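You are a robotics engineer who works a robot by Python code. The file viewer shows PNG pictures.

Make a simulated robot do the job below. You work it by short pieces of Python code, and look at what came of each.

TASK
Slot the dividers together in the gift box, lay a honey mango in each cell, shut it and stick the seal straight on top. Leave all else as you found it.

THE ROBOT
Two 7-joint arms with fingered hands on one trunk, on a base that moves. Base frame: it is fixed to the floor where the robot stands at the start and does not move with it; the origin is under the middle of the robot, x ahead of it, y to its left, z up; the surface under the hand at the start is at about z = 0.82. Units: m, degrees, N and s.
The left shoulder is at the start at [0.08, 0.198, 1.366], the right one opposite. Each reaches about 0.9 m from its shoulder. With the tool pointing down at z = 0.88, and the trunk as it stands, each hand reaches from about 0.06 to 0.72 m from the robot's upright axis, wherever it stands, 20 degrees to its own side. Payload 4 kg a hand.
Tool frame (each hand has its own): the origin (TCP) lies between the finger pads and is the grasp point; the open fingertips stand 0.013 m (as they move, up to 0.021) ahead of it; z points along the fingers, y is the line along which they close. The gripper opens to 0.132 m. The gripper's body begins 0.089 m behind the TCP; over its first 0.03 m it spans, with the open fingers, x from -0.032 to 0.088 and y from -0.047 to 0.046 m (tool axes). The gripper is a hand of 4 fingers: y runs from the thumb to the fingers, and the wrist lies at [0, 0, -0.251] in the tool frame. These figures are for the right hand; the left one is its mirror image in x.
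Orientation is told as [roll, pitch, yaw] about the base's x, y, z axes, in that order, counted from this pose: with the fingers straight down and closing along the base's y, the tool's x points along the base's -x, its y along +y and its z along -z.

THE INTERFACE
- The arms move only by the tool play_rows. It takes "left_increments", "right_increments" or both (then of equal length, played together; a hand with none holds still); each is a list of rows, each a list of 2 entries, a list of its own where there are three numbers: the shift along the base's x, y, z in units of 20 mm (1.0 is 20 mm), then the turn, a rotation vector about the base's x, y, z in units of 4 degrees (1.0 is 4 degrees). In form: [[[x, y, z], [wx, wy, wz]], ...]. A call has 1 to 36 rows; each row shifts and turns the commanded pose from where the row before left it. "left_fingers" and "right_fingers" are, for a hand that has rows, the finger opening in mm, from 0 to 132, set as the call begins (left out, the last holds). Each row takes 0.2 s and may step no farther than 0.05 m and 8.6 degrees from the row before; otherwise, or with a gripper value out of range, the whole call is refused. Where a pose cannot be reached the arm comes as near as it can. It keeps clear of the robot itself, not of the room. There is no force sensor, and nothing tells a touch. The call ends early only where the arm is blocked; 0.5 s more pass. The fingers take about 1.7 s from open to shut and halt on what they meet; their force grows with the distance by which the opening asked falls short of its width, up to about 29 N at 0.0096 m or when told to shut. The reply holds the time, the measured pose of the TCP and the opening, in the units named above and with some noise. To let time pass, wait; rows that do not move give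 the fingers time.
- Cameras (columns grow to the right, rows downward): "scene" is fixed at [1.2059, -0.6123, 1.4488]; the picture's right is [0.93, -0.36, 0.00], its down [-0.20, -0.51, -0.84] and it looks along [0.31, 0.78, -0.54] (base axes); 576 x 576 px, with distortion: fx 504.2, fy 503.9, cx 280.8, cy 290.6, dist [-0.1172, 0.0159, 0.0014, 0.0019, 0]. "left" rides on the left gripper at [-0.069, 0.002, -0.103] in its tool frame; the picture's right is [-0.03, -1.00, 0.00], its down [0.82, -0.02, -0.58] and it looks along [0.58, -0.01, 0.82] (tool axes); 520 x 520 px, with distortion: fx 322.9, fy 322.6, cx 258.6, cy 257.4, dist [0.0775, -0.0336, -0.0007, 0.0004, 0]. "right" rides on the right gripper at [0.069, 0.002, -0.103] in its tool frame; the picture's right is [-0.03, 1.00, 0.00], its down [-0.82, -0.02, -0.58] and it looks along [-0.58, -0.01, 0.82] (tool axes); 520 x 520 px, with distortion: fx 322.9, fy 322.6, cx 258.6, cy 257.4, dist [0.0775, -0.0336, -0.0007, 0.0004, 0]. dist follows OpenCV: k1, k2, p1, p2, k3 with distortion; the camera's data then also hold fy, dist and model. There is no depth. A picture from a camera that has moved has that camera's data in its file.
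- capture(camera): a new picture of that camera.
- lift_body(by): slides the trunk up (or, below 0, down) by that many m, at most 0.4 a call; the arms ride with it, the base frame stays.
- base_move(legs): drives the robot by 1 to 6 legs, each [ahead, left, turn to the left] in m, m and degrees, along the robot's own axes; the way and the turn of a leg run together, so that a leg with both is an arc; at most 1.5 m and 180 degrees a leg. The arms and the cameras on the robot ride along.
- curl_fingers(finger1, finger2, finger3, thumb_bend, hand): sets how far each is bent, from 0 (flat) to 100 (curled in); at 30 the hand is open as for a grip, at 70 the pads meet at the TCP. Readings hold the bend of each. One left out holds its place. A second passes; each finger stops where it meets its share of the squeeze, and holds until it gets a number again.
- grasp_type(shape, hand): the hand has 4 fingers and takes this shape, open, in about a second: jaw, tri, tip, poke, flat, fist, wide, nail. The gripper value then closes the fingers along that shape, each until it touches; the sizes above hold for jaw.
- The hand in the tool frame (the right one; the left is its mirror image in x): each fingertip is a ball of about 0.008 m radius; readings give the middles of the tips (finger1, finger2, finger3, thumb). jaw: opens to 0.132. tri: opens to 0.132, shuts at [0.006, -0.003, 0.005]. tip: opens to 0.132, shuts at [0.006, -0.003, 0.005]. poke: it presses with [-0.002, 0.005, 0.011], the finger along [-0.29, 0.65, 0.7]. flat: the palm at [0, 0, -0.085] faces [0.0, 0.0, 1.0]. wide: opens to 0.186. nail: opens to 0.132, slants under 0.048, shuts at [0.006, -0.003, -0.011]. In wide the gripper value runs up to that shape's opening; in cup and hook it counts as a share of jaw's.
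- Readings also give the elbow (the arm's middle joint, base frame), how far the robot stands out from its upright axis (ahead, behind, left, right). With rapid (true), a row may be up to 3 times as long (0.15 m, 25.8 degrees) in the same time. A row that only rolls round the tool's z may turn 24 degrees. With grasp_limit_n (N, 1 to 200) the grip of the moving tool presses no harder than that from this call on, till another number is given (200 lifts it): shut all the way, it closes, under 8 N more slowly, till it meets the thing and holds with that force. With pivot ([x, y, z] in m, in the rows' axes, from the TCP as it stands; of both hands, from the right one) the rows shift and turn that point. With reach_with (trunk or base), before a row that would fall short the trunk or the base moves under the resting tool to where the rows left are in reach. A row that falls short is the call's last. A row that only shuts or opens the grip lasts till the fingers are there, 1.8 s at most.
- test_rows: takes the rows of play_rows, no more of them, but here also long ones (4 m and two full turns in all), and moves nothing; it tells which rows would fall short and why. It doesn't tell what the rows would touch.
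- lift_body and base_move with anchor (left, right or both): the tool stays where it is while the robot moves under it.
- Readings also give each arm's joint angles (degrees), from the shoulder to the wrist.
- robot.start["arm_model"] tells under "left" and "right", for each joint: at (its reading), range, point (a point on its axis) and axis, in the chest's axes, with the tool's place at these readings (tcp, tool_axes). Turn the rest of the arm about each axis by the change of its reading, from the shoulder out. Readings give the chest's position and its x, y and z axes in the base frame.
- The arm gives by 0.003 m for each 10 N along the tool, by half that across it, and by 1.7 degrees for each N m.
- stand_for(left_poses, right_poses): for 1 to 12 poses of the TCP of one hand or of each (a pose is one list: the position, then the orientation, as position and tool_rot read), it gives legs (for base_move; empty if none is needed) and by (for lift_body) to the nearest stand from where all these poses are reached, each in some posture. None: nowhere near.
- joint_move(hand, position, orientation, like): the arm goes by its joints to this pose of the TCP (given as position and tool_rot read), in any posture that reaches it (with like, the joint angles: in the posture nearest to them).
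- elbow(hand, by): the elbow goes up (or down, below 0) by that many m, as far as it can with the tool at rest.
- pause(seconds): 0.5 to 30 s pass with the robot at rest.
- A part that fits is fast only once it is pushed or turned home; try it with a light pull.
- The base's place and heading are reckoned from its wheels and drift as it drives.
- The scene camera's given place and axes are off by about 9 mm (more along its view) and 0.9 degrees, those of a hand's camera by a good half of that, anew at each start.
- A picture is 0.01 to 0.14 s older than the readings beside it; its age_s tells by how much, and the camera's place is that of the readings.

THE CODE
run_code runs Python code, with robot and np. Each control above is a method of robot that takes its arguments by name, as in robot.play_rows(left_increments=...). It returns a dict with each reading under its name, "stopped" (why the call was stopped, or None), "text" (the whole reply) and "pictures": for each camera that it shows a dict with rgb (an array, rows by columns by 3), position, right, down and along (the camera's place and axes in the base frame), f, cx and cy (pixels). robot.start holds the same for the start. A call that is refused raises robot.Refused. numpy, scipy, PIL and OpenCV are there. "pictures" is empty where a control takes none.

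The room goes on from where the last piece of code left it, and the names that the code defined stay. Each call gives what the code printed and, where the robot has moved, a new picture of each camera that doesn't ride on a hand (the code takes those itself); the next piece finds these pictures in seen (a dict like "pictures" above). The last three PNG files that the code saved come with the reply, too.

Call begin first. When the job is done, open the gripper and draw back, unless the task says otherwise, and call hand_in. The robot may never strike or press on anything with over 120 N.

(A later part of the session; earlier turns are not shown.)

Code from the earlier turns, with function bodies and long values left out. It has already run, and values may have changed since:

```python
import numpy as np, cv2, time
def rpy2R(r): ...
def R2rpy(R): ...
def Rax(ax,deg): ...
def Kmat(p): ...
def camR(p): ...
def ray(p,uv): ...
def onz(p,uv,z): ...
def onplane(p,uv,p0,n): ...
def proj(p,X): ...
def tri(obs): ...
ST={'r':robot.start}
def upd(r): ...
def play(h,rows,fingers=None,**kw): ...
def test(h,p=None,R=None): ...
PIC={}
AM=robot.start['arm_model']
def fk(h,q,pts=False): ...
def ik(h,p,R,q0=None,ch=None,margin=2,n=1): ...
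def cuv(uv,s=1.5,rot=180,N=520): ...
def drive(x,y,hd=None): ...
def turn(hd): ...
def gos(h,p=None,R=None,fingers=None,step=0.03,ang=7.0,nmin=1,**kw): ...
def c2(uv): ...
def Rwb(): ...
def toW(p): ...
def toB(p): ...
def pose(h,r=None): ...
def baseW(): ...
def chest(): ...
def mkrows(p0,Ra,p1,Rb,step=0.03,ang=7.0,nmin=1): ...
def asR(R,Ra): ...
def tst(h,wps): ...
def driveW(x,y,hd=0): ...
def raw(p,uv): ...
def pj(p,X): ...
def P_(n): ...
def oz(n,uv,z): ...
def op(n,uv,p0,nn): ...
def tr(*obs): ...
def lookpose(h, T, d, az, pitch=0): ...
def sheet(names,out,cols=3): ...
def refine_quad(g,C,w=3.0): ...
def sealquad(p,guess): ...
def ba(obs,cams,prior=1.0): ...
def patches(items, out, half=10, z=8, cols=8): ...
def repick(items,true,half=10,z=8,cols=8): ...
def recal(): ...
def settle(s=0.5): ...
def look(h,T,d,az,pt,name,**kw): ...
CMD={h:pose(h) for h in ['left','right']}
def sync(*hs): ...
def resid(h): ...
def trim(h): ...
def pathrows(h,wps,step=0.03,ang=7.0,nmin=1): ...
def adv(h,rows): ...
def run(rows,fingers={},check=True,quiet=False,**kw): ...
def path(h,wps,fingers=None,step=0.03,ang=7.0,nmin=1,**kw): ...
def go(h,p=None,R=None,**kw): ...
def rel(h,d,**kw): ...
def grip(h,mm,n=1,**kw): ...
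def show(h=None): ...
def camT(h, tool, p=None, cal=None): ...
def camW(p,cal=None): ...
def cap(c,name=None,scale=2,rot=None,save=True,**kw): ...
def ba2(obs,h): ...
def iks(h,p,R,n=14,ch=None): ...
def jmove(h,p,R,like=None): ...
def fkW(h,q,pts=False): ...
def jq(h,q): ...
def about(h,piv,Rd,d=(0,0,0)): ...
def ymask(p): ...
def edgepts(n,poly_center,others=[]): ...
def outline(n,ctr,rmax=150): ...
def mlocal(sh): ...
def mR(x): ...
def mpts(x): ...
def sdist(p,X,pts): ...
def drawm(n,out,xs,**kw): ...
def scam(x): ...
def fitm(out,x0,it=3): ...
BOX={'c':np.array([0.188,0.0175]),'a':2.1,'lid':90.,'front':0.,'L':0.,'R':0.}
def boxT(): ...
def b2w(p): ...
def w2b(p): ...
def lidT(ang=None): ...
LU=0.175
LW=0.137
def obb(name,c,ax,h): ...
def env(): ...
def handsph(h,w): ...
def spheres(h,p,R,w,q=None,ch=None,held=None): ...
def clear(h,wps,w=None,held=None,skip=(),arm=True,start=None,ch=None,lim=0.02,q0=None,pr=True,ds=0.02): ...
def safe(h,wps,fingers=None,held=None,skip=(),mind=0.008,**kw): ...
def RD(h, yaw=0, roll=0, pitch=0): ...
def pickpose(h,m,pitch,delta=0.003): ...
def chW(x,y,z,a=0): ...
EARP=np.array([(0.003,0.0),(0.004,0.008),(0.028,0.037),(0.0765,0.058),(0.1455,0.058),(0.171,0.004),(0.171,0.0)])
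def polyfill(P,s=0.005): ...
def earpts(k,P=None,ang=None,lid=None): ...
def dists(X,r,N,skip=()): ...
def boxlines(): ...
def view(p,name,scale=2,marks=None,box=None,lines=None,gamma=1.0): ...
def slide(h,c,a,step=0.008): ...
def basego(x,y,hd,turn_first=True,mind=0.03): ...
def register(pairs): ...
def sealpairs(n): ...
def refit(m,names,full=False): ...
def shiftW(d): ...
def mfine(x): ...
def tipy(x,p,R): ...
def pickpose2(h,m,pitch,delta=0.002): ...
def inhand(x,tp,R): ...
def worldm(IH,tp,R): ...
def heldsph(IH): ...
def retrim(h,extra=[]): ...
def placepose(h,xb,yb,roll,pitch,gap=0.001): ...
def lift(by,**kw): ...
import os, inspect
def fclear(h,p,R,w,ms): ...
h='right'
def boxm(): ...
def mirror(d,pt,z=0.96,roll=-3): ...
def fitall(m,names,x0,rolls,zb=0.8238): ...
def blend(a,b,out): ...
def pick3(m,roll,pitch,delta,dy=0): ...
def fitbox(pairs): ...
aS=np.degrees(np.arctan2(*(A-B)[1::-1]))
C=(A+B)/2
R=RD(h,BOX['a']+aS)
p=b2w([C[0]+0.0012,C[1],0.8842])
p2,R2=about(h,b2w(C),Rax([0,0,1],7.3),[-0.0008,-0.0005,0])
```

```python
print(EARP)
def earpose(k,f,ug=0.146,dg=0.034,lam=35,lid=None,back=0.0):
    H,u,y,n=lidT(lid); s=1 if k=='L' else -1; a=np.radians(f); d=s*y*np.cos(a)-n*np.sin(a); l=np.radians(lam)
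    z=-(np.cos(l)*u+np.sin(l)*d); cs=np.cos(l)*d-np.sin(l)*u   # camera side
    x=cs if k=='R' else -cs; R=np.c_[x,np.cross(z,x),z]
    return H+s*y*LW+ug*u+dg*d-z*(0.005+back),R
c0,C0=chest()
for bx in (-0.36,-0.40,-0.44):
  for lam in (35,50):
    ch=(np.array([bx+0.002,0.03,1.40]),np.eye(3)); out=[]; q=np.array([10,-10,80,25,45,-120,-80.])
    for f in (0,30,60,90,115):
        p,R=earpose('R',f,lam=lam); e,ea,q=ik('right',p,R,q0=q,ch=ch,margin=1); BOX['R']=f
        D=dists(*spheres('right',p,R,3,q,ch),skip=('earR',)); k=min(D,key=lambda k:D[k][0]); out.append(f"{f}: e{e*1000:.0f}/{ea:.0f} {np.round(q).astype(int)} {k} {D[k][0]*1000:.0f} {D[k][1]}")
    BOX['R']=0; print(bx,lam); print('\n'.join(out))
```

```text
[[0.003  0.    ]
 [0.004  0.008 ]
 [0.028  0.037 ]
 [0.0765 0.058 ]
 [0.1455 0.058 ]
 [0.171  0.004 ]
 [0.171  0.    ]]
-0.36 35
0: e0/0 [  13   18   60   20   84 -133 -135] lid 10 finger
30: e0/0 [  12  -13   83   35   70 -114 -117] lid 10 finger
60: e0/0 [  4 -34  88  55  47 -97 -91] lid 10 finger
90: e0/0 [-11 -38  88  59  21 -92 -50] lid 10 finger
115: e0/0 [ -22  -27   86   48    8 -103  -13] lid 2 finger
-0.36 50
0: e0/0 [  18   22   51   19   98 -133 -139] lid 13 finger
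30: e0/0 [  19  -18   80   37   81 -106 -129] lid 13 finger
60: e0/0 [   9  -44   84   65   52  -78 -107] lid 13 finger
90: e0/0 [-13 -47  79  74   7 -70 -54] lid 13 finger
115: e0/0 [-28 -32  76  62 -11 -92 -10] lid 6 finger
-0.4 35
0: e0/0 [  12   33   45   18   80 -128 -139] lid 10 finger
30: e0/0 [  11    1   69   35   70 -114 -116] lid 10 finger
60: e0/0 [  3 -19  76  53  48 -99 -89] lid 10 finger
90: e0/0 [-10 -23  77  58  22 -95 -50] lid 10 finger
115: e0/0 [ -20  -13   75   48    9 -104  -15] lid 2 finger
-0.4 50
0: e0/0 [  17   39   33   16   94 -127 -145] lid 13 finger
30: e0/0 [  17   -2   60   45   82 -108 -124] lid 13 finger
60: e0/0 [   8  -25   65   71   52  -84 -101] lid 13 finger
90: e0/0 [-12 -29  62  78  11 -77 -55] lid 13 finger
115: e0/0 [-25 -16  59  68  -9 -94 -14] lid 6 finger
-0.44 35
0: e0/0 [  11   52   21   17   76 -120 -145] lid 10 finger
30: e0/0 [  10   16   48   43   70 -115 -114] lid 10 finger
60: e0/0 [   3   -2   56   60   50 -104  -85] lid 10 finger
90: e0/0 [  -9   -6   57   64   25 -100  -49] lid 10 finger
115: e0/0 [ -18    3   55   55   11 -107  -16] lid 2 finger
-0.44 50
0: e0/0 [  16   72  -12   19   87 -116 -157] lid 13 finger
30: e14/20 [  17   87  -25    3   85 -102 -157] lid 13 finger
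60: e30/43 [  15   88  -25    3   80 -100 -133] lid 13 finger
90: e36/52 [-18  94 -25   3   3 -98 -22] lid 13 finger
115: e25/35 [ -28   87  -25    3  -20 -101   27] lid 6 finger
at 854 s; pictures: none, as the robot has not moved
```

```python
def flappose(h,f,phi,dg=0.054,yb=0.0,lid=None,back=0.0,side=0):
    H,u,y,n=lidT(lid); a=np.radians(f); d=u*np.cos(a)-n*np.sin(a)
    R=RD(h,BOX['a']+90,phi,side) if h=='right' else RD(h,BOX['a']-90,-phi,side)
    return H+u*LU+d*dg+y*yb-R[:,2]*(0.005+back),R
BOX.update(L=90,R=90)
for bx in (-0.40,-0.45):
  for side,yb in ((0,0),(25,-0.02)):
    ch=(np.array([bx+0.002,0.03,1.40]),np.eye(3)); out=[]; q=np.array([10,-10,80,25,45,-120,-80.])
    for f,phi in ((0,22),(30,35),(60,55),(90,75),(118,92)):
        p,R=flappose('right',f,phi,yb=yb,side=side); e,ea,q=ik('right',p,R,q0=q,ch=ch,margin=1); BOX['front']=f
        D=dists(*spheres('right',p,R,3,q,ch),skip=('front',)); k=min(D,key=lambda k:D[k][0]); out.append(f"{f}: e{e*1000:.0f}/{ea:.0f} {np.round(q).astype(int)} {k} {D[k][0]*1000:.0f} {D[k][1]}")
    print(bx,side); print('\n'.join(out))
BOX.update(L=0,R=0,front=0)
```

```text
-0.4 0
0: e0/0 [ -23   16   70   29   30 -117 -118] lid 43 finger
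30: e0/0 [ -28   -5   76   49   17 -106 -121] lid 45 finger
60: e0/0 [ -34  -24   69   70   -8  -81 -122] lid 45 finger
90: e0/0 [ -39  -28   53   76  -43  -56 -106] lid 43 finger
118: e0/0 [-39 -20  37  69 -84 -48 -70] lid 38 finger
-0.4 25
0: e0/0 [  -9    6   73   38   56 -110 -134] lid 35 finger
30: e0/0 [ -11  -14   74   60   48  -98 -142] lid 37 finger
60: e0/0 [ -14  -30   64   82   33  -68 -160] lid 38 finger
90: e1/2 [ -17   -2  -12  124   19  -41 -171] lid 36 finger
118: e0/0 [-16   3 -25 114 -94   8 -90] lid 30 finger
-0.45 0
0: e0/0 [ -21   31   56   24   27 -110 -123] lid 43 finger
30: e0/0 [ -25    8   67   42   17 -102 -124] lid 45 finger
60: e0/0 [ -30  -12   63   63   -6  -78 -126] lid 45 finger
90: e0/0 [ -34  -17   48   71  -40  -51 -111] lid 43 finger
118: e0/0 [-34  -9  30  65 -87 -42 -71] lid 38 finger
-0.45 25
0: e0/0 [  -8   21   61   30   54 -105 -138] lid 35 finger
30: e0/0 [ -10    0   66   51   47  -96 -145] lid 37 finger
60: e0/0 [ -12  -18   59   73   35  -68 -162] lid 38 finger
90: e1/3 [ -16    6  -12  116   20  -42 -171] lid 36 finger
118: e0/0 [-14  10 -22 104 -95  11 -92] lid 30 finger
at 854 s; pictures: none, as the robot has not moved
```

```python
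basego(-0.40,0.035,0,False)
lift(min(0.03,ST['r']['trunk travel left (down, up)'][1]-0.03))
for k in CMD: retrim(k)
cap('right','r67',lines=boxlines(),gamma=0.75);
```

```text
left (np.float64(0.21693576219986183), 'table', 'finger')
right (np.float64(0.06301521861864327), 'front', 'bump')
left [-0.1329  0.5747  1.0308] [  -0.4   -0.2 -126.4] w 0.0601 bend [52.0, 52.0, 52.0, 52.0] res [0. 0. 0. 0. 0. 0.] q [61.2, -28.3, 95.1, 42.2, 53.6, -140.0, -44.1]
right [0.0686 0.0348 0.9762] [  0.1   0.  -29.6] w 0.1309 bend [30.0, 30.0, 30.0, 30.0] res [0. 0. 0. 0. 0. 0.] q [-27.0, -15.5, 85.9, 29.1, 43.0, -123.4, 9.8]
baseW [-0.3971  0.0315  0.3671] trunk [-0.807, 0.033] t 857.6
left [-0.1335  0.574   1.0326] [  -0.3    0.  -126.4] w 0.0601 bend [52.0, 52.0, 52.0, 52.0] res [-0.5 -0.7  0.   0.1 -0.2  0. ] q [61.2, -28.4, 95.8, 41.9, 54.0, -140.4, -43.8]
right [0.0679 0.0362 0.9784] [  0.    0.  -29.6] w 0.1309 bend [30.0, 30.0, 30.0, 30.0] res [-0.7  1.4  0.  -0.1  0.   0. ] q [-27.0, -15.4, 86.3, 28.9, 43.3, -123.9, 10.1]
baseW [-0.3971  0.0315  0.3671] trunk [-0.81, 0.03] t 858.9
trim left [-0.5398 -0.7474  0.      0.1015 -0.1992  0.0002] 1
trim right [-0.7226  1.4449  0.     -0.0869  0.0494  0.    ] 1
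at 859 s; pictures: scene, r67.png
```

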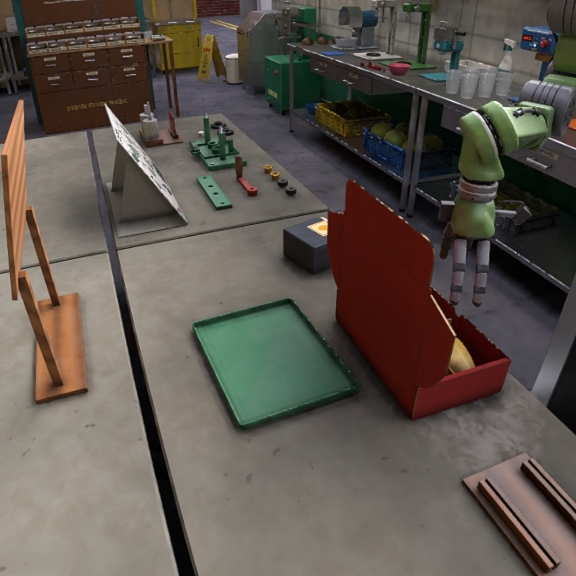

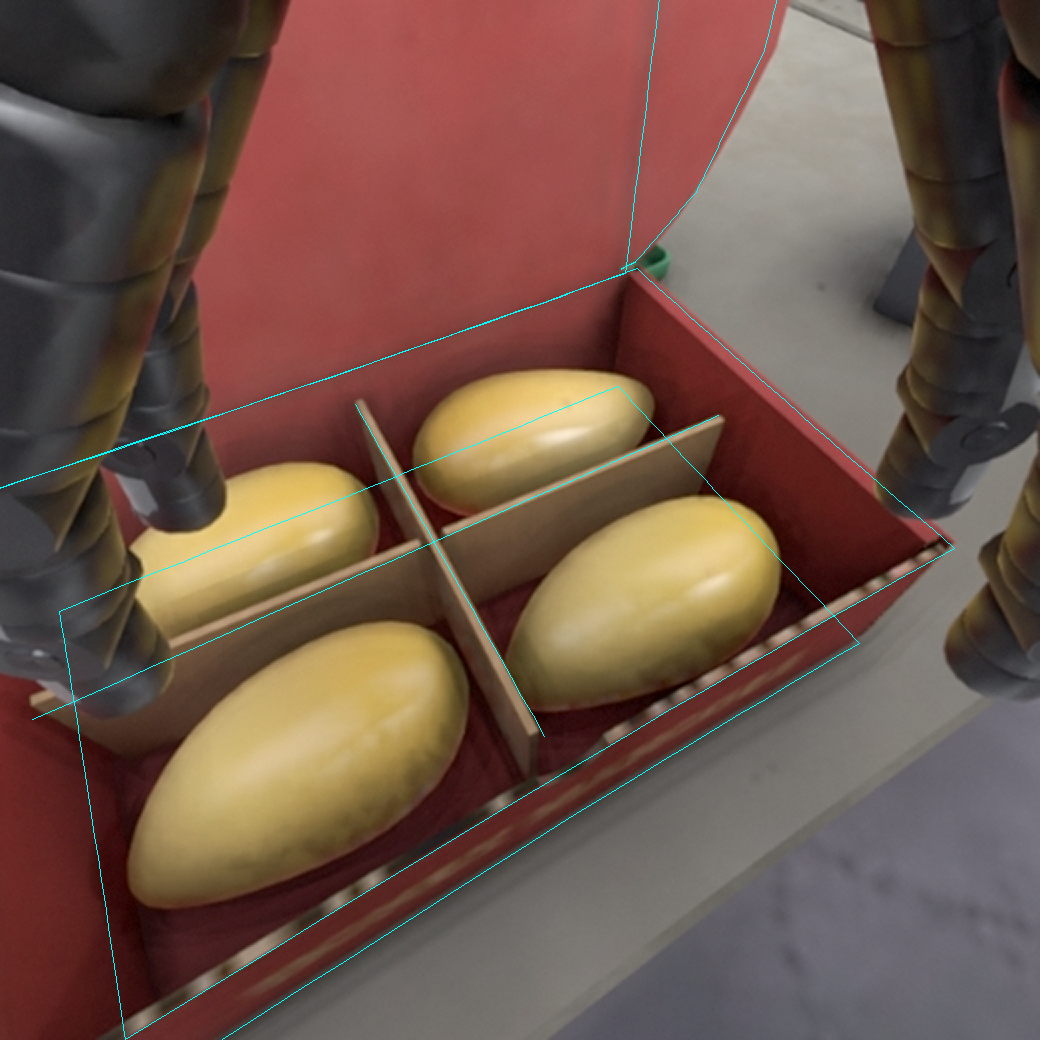

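```python
EK=dict(ug=0.135,dg=0.037,lam=48)
h='right'; pe,Re=earpose('R',0,back=0.07,**EK); print(pe,R2rpy(Re))
W2=[((0.06,-0.12,1.0),RD(h,10,0,8)),((0.12,-0.25,1.05),RD(h,60,0,28)),(pe,Re)]
print(tst(h,W2)); safe(h,W2,fingers=44)
W3=[((0.0,0.42,1.04),RD('left',5,0,8)),((0.07,0.24,1.03),RD('left',-55,0,32))]
print(tst('left',W3)); safe('left',W3,fingers=132); settle(); show()
cap('right','e1',lines=boxlines(),gamma=0.75); cap('left','e1l',lines=boxlines(),gamma=0.75);
```

```text
[ 0.2321 -0.1986  1.0806] [  2.9875 -47.9613  86.0571]
every row is in reach
right near {} 
right near {} 
every row is in reach
left near {} 
left near {} 
left [0.0708 0.2381 1.0289] [ -0.1  31.7 125. ] w 0.1318 bend [30.0, 30.0, 30.0, 30.0] res [ 0.8 -1.9 -1.1  0.3  0.1  0. ] q [20.3, -34.6, 75.7, 75.0, 80.4, -132.2, -105.9]
right [ 0.2312 -0.2009  1.0802] [  2.9 -48.1  86.1] w 0.0439 bend [57.0, 57.0, 57.0, 57.0] res [-0.9 -2.3 -0.4  0.1 -0.1 -0.1] q [22.4, 41.0, 39.4, 13.6, 100.6, -139.8, -135.8]
baseW [-0.3971  0.0315  0.3671] trunk [-0.793, 0.047] t 868.5
at 868 s; pictures: scene, e1.png, e1l.png
```

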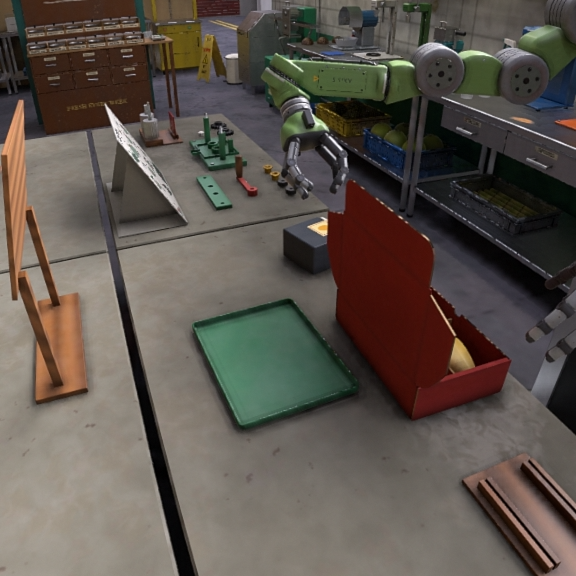

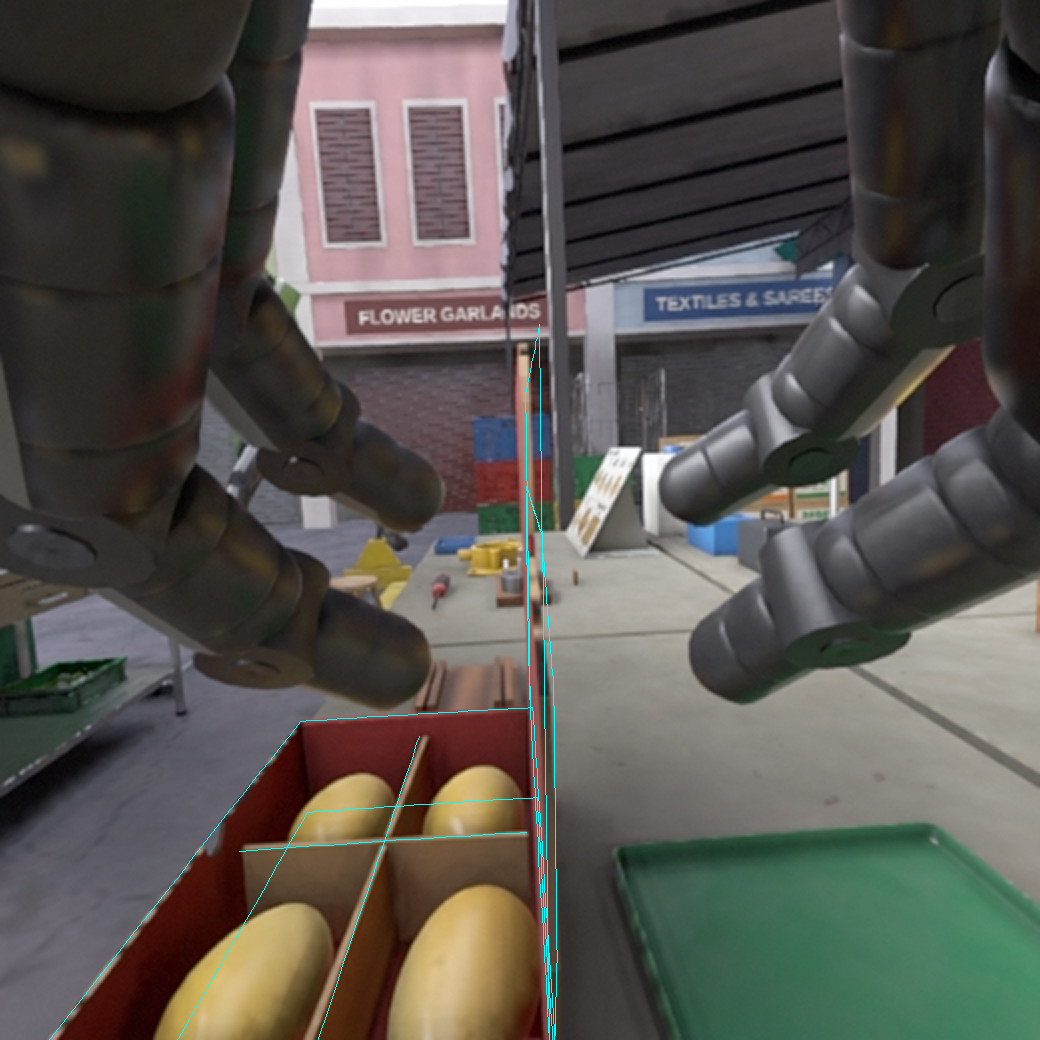

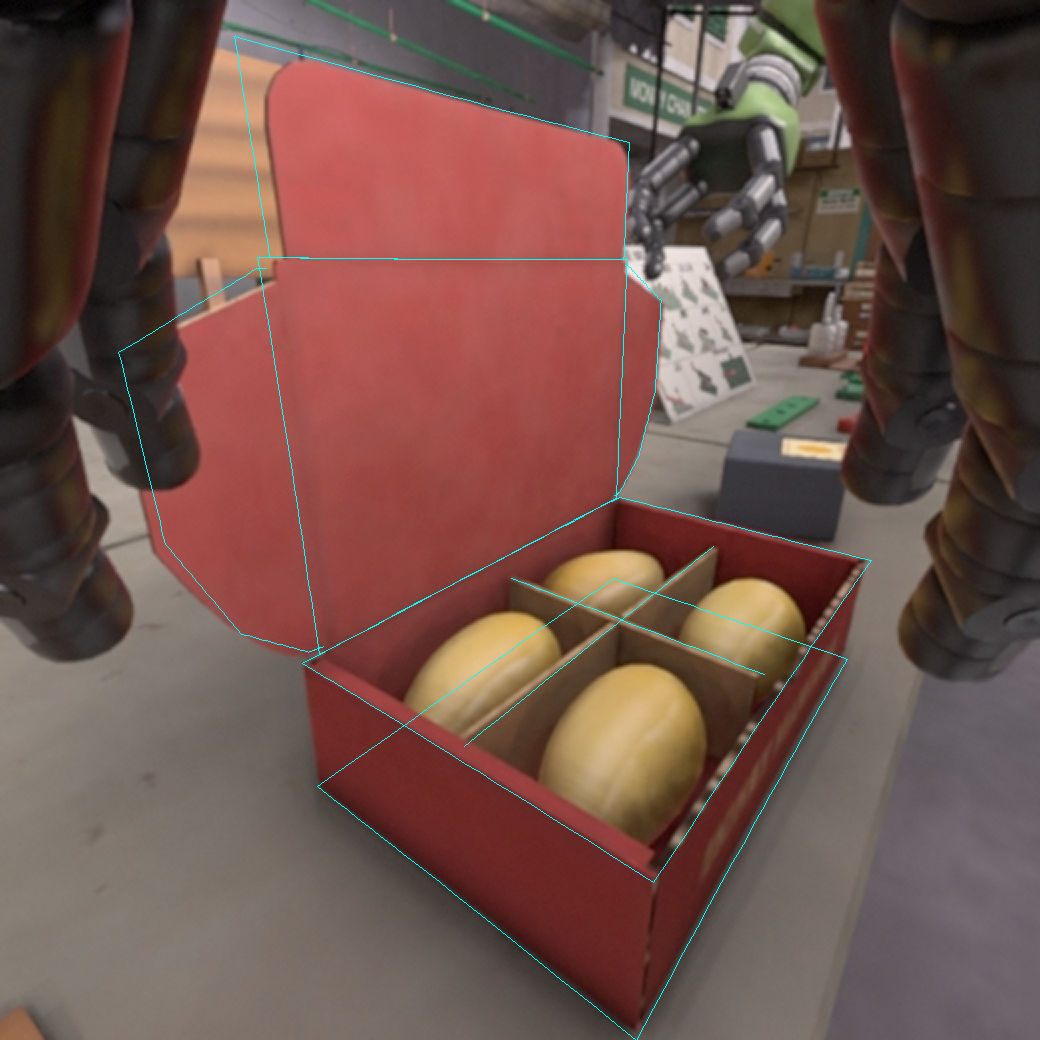

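```python
BOX['lid']=90.8
pe,Re=earpose('R',0,back=0.05,**EK); safe(h,[(pe,Re)],skip=('earR',))
pe,Re=earpose('R',0,**EK); safe(h,[(pe,Re)],step=0.01,skip=('earR',)); settle(); cap('right','e2',save=False)
grip(h,0,grasp_limit_n=12); settle(); show('right'); cap('right','e3',lines=boxlines(),gamma=0.75)
def foldear(k,f1,df=5):
    h='right' if k=='R' else 'left'; f0=BOX[k]; n=int(np.ceil(abs(f1-f0)/df))
    path(h,[earpose(k,f,**EK) for f in np.linspace(f0,f1,n+1)[1:]],step=0.02,ang=df+0.1); BOX[k]=f1
foldear('R',20,df=3); settle(); show('right'); cap('right','e4',lines=boxlines(),gamma=0.75); cap('left','e4l',lines=boxlines(),gamma=0.75);
```

```text
right near {} 
right near {} 
right [ 0.2283 -0.1487  1.0322] [  1.5 -47.6  87.2] w 0.0 bend [70.0, 70.0, 71.0, 70.0] res [-0.8 -2.2 -1.6 -0.4  0.2  0. ] q [17.6, 32.0, 38.7, 21.4, 93.7, -129.9, -141.5]
right [ 0.2137 -0.1446  1.0336] [  1.4 -47.5  67.5] w 0.0 bend [70.0, 70.0, 71.0, 70.0] res [-1.6 -1.  -0.4 -0.1  0.3  0.2] q [18.5, 5.4, 56.9, 39.1, 87.4, -117.8, -129.1]
at 877 s; pictures: scene, e3.png, e4.png, e4l.png
```

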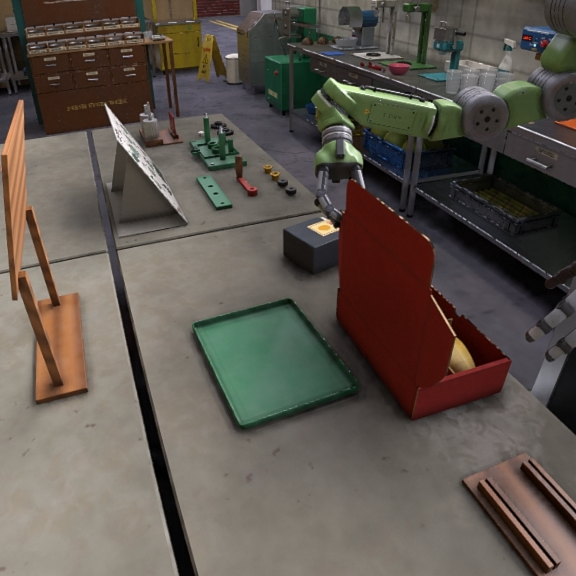

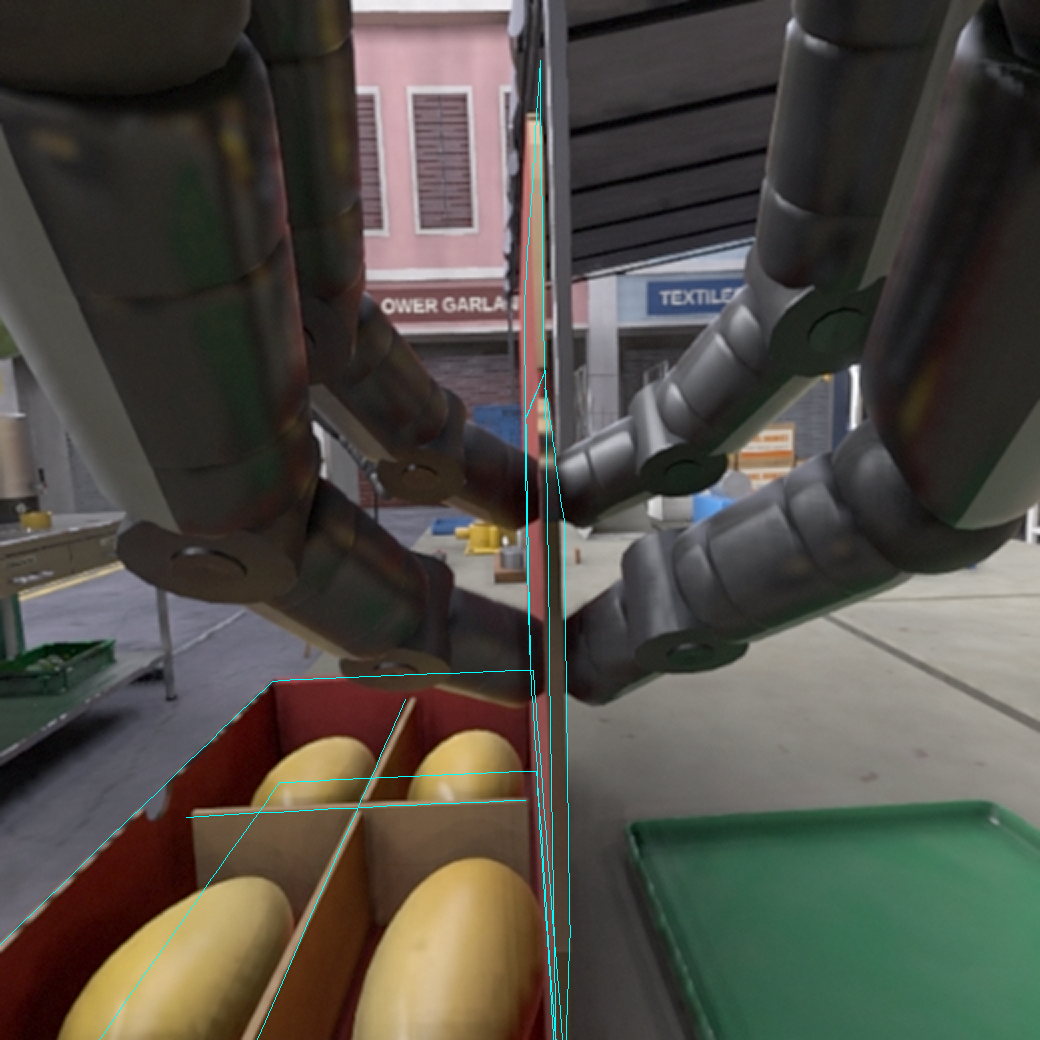

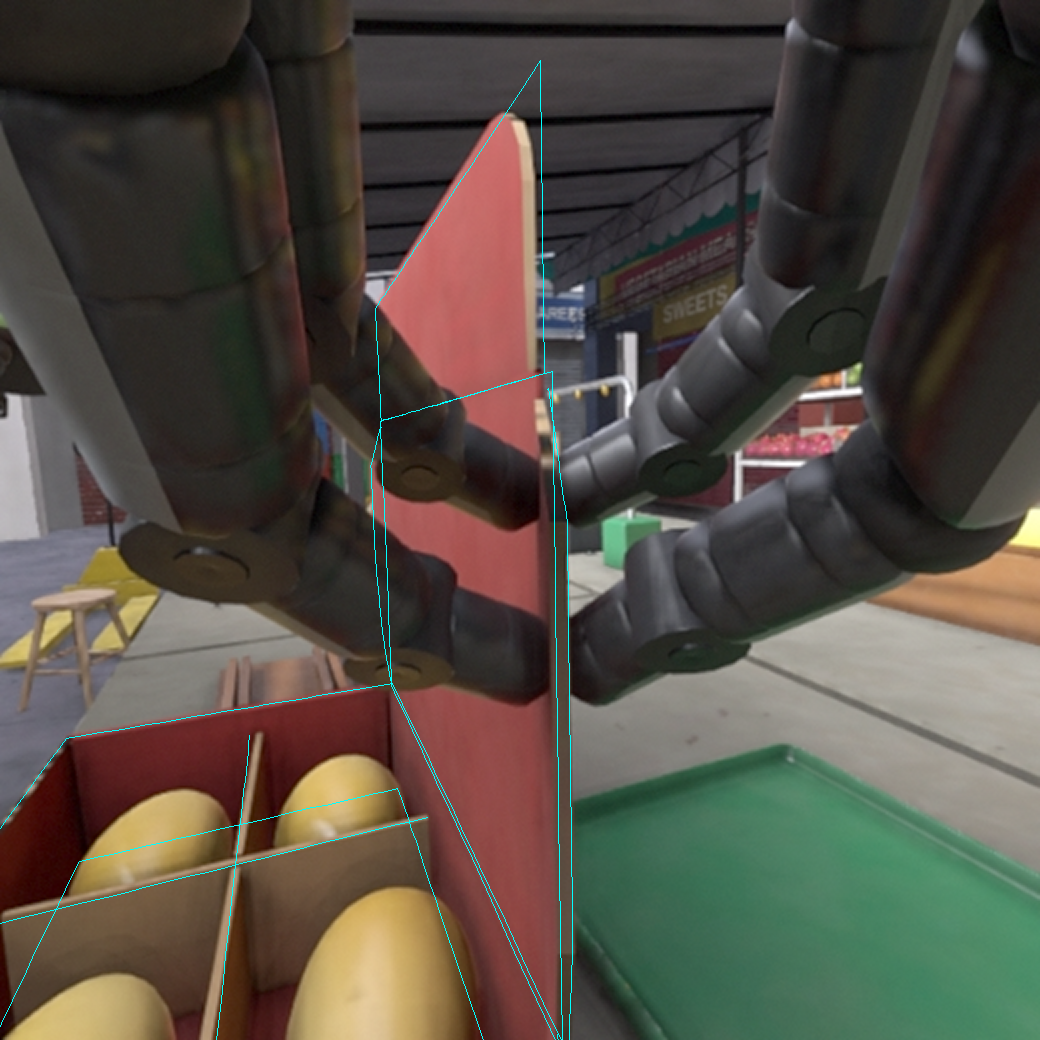

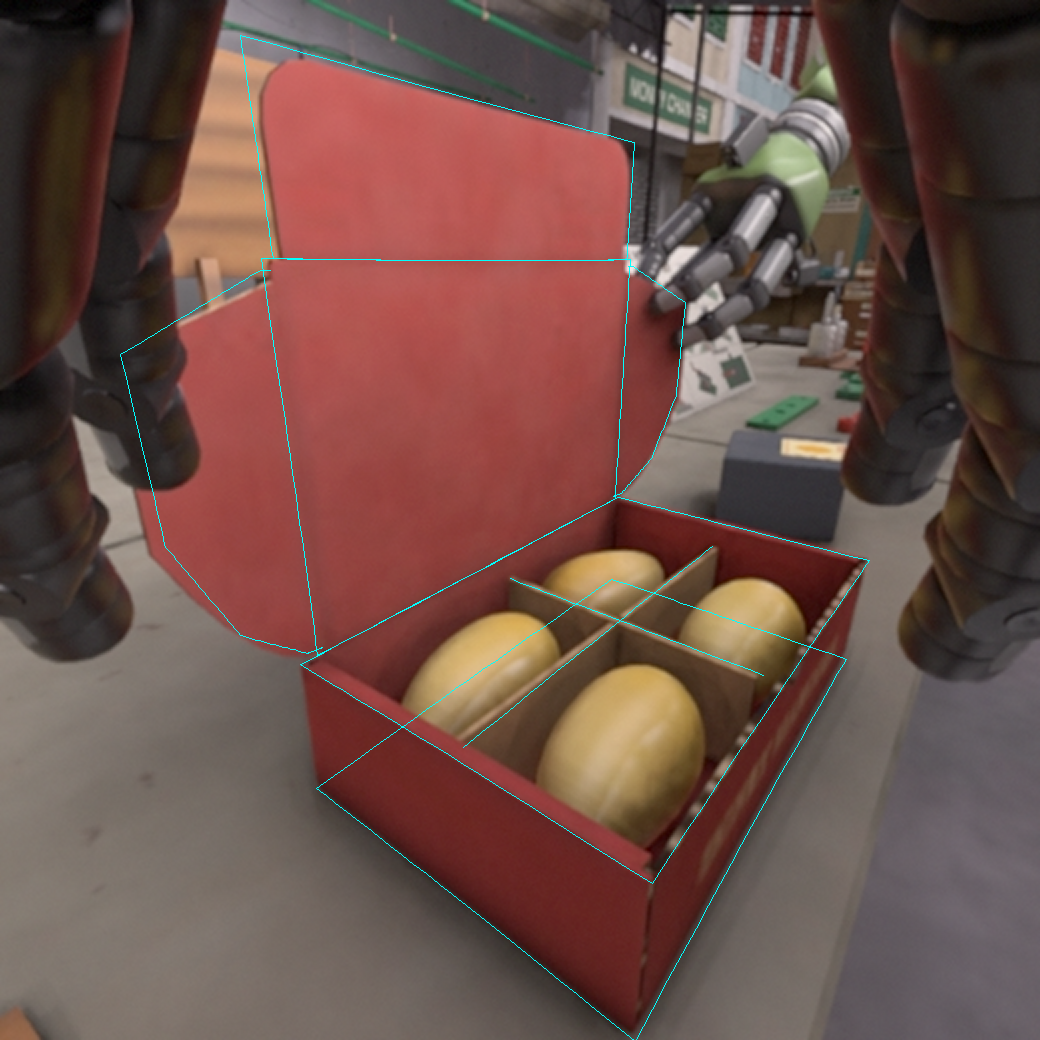

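```python
LW=0.136
foldear('R',60,df=4); settle(); cap('right','e5',lines=boxlines(),gamma=0.75)
foldear('R',92,df=4); settle(); show('right'); cap('right','e6',lines=boxlines(),gamma=0.75); cap('left','e6l',lines=boxlines(),gamma=0.75);
```

```text
right [ 0.1885 -0.1009  1.0345] [ -0.1 -46.8  -3.1] w 0.0 bend [70.0, 70.0, 71.0, 70.0] res [-1.2  1.2  0.1 -0.   0.4  0.5] q [-12.7, -34.2, 69.1, 75.0, 8.4, -76.5, -51.6]
at 883 s; pictures: scene, e5.png, e6.png, e6l.png
```

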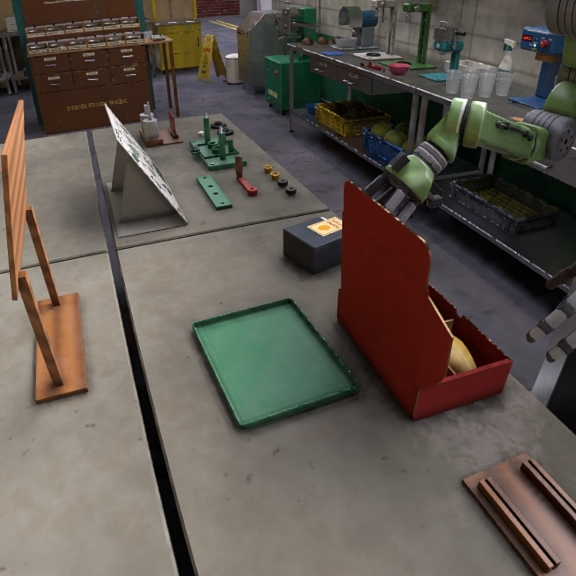

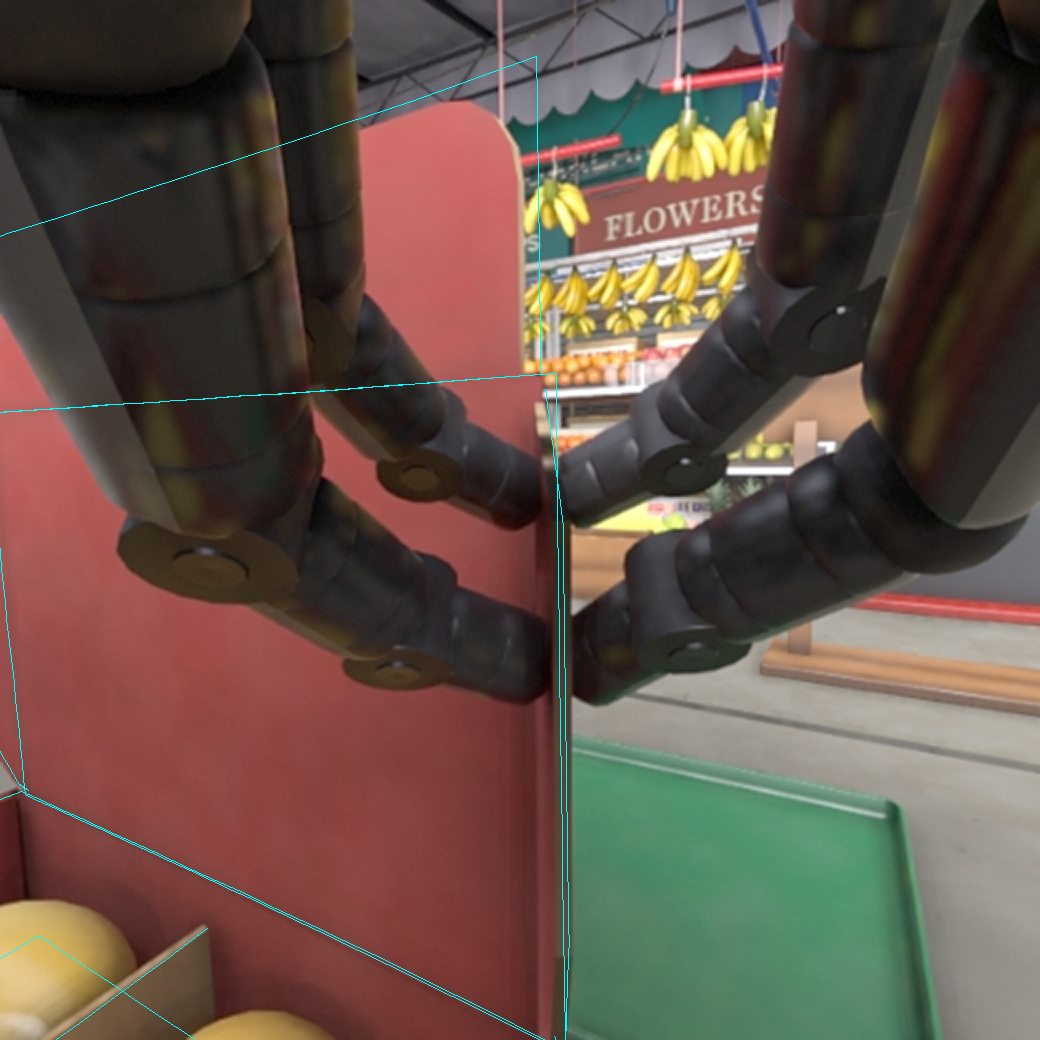

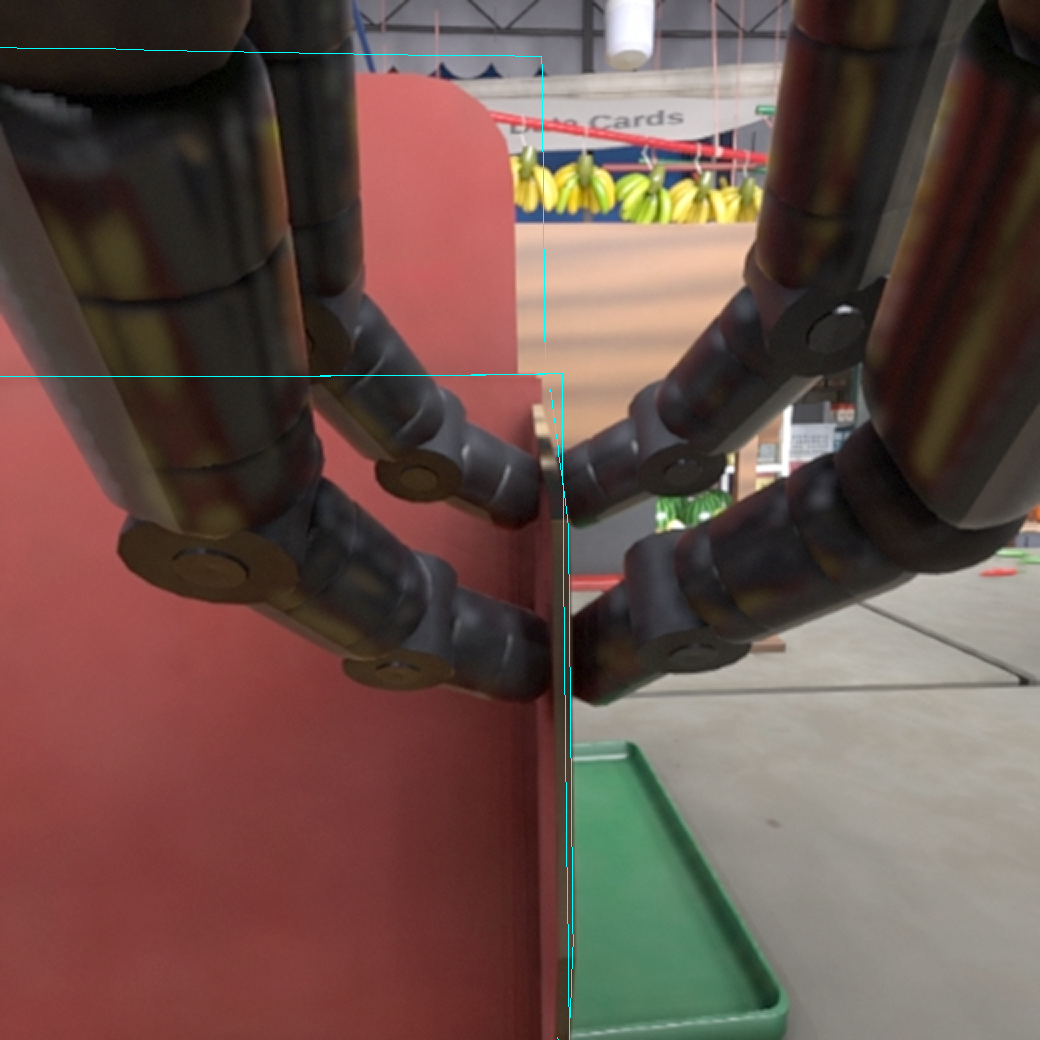

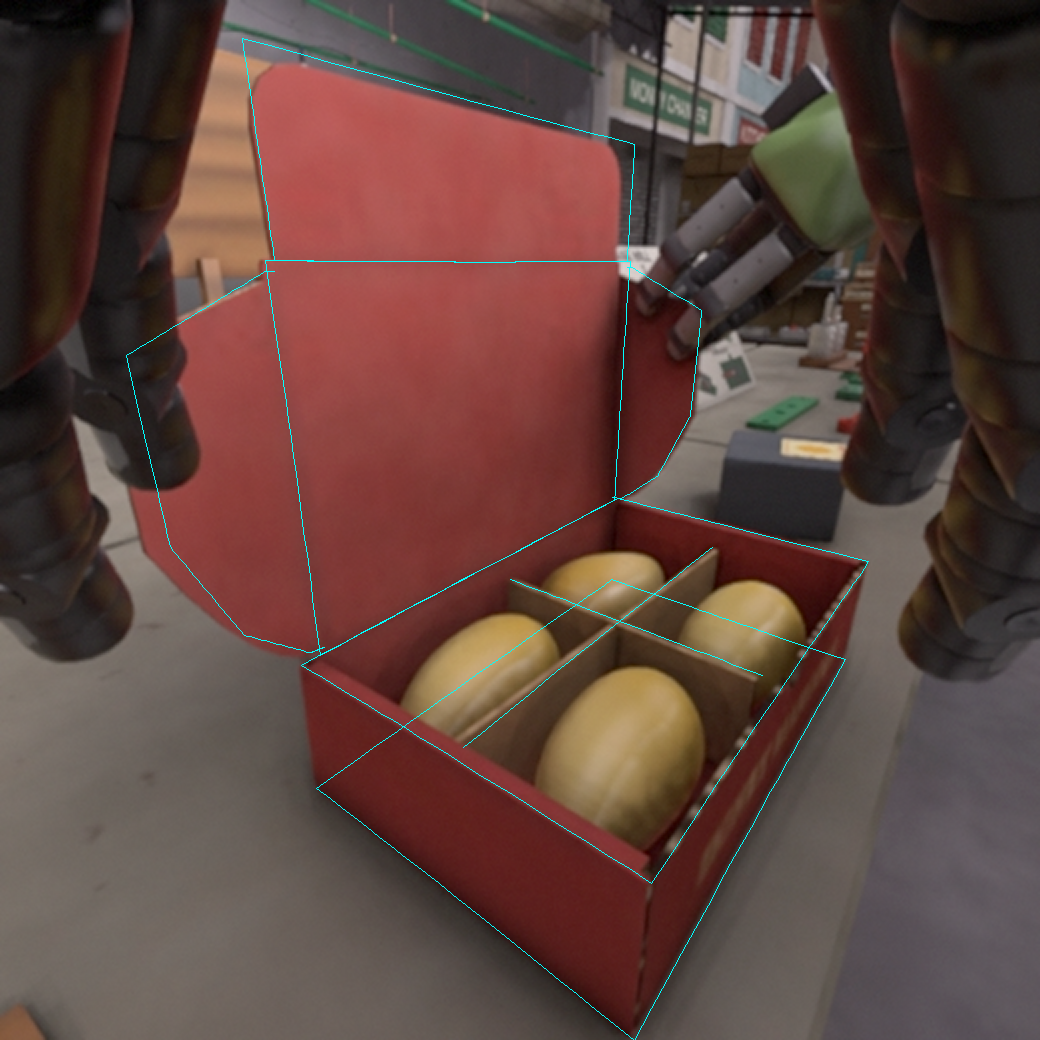

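```python
foldear('R',100,df=3); settle(1.0); cap('right','e7',lines=boxlines(),gamma=0.75)
grip(h,40); settle(1.5); cap('right','e8',lines=boxlines(),gamma=0.75);
```

```text
at 889 s; pictures: scene, e7.png, e8.png
```

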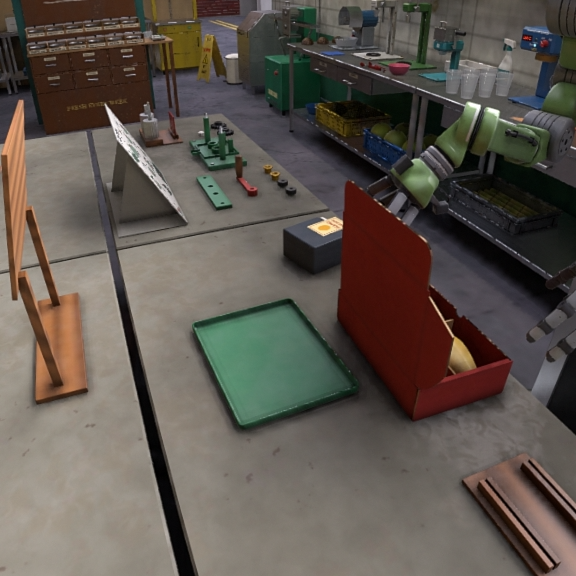

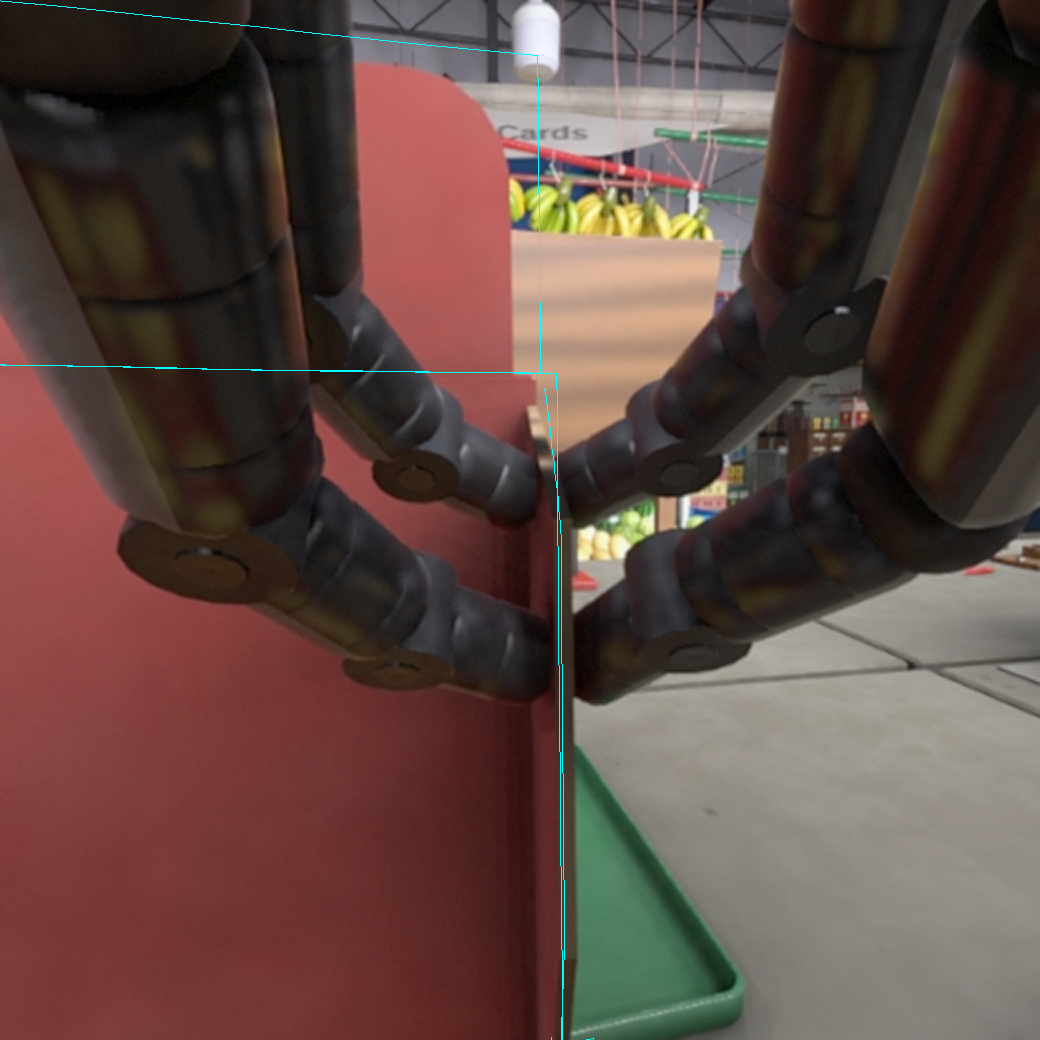

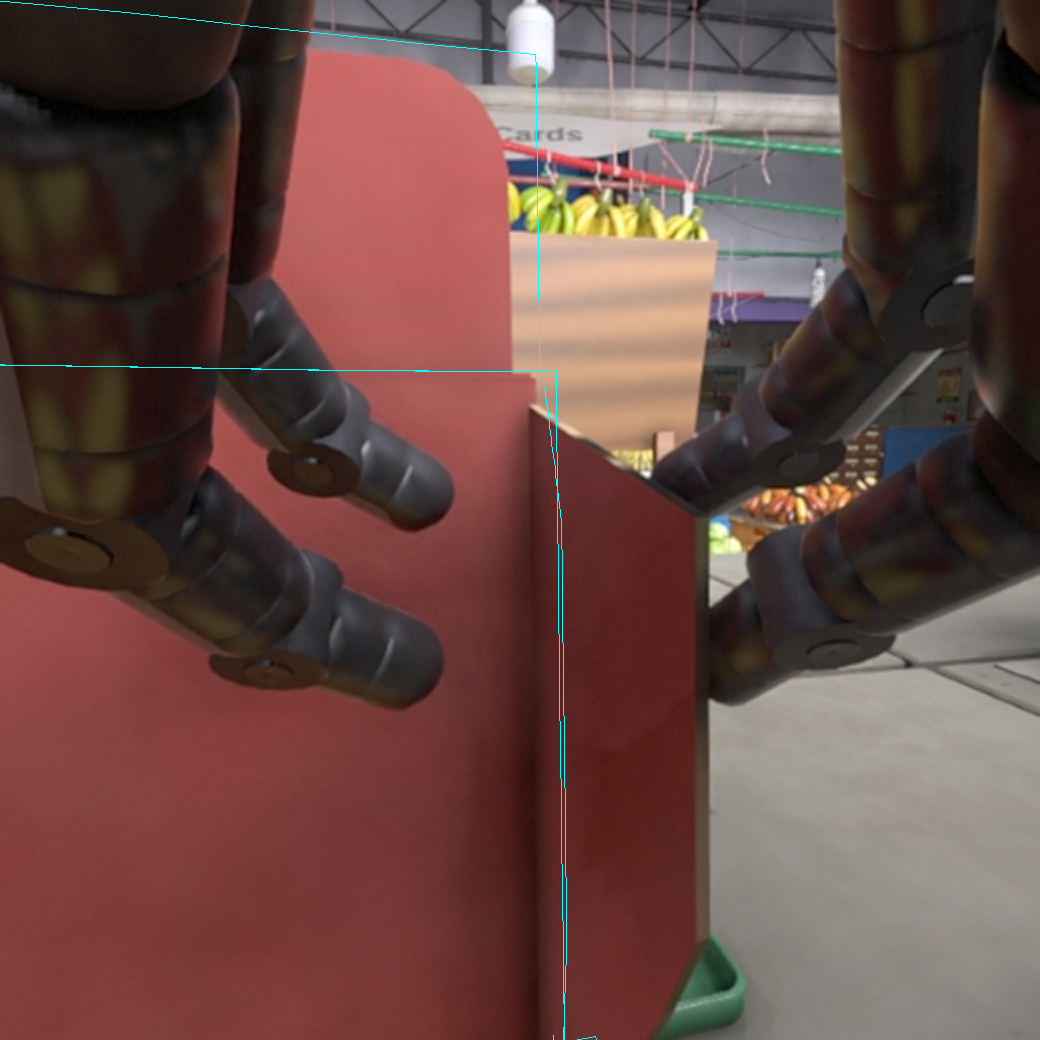

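```python
def earang(k,n,uv,pt=(0.11,0.058)):
    fs=np.arange(-10,170,0.25); U=np.array([pj(PIC[n],earpts(k,np.array([[0.0765,pt[1]],[0.1455,pt[1]]]),ang=f)) for f in fs])
    t=U[:,1]-U[:,0]; w=np.array(uv)-U[:,0]; d=(t[:,0]*w[:,1]-t[:,1]*w[:,0])/np.linalg.norm(t,axis=1)
    return fs[np.where(np.sign(d[1:])!=np.sign(d[:-1]))[0]]
print(earang('R','e7',(567,750)),earang('R','e8',(702,750)))
grip(h,80); settle(3); cap('right','e9',lines=boxlines(),gamma=0.75);
```

```text
[99.25] [76.]
at 893 s; pictures: scene, e9.png
```

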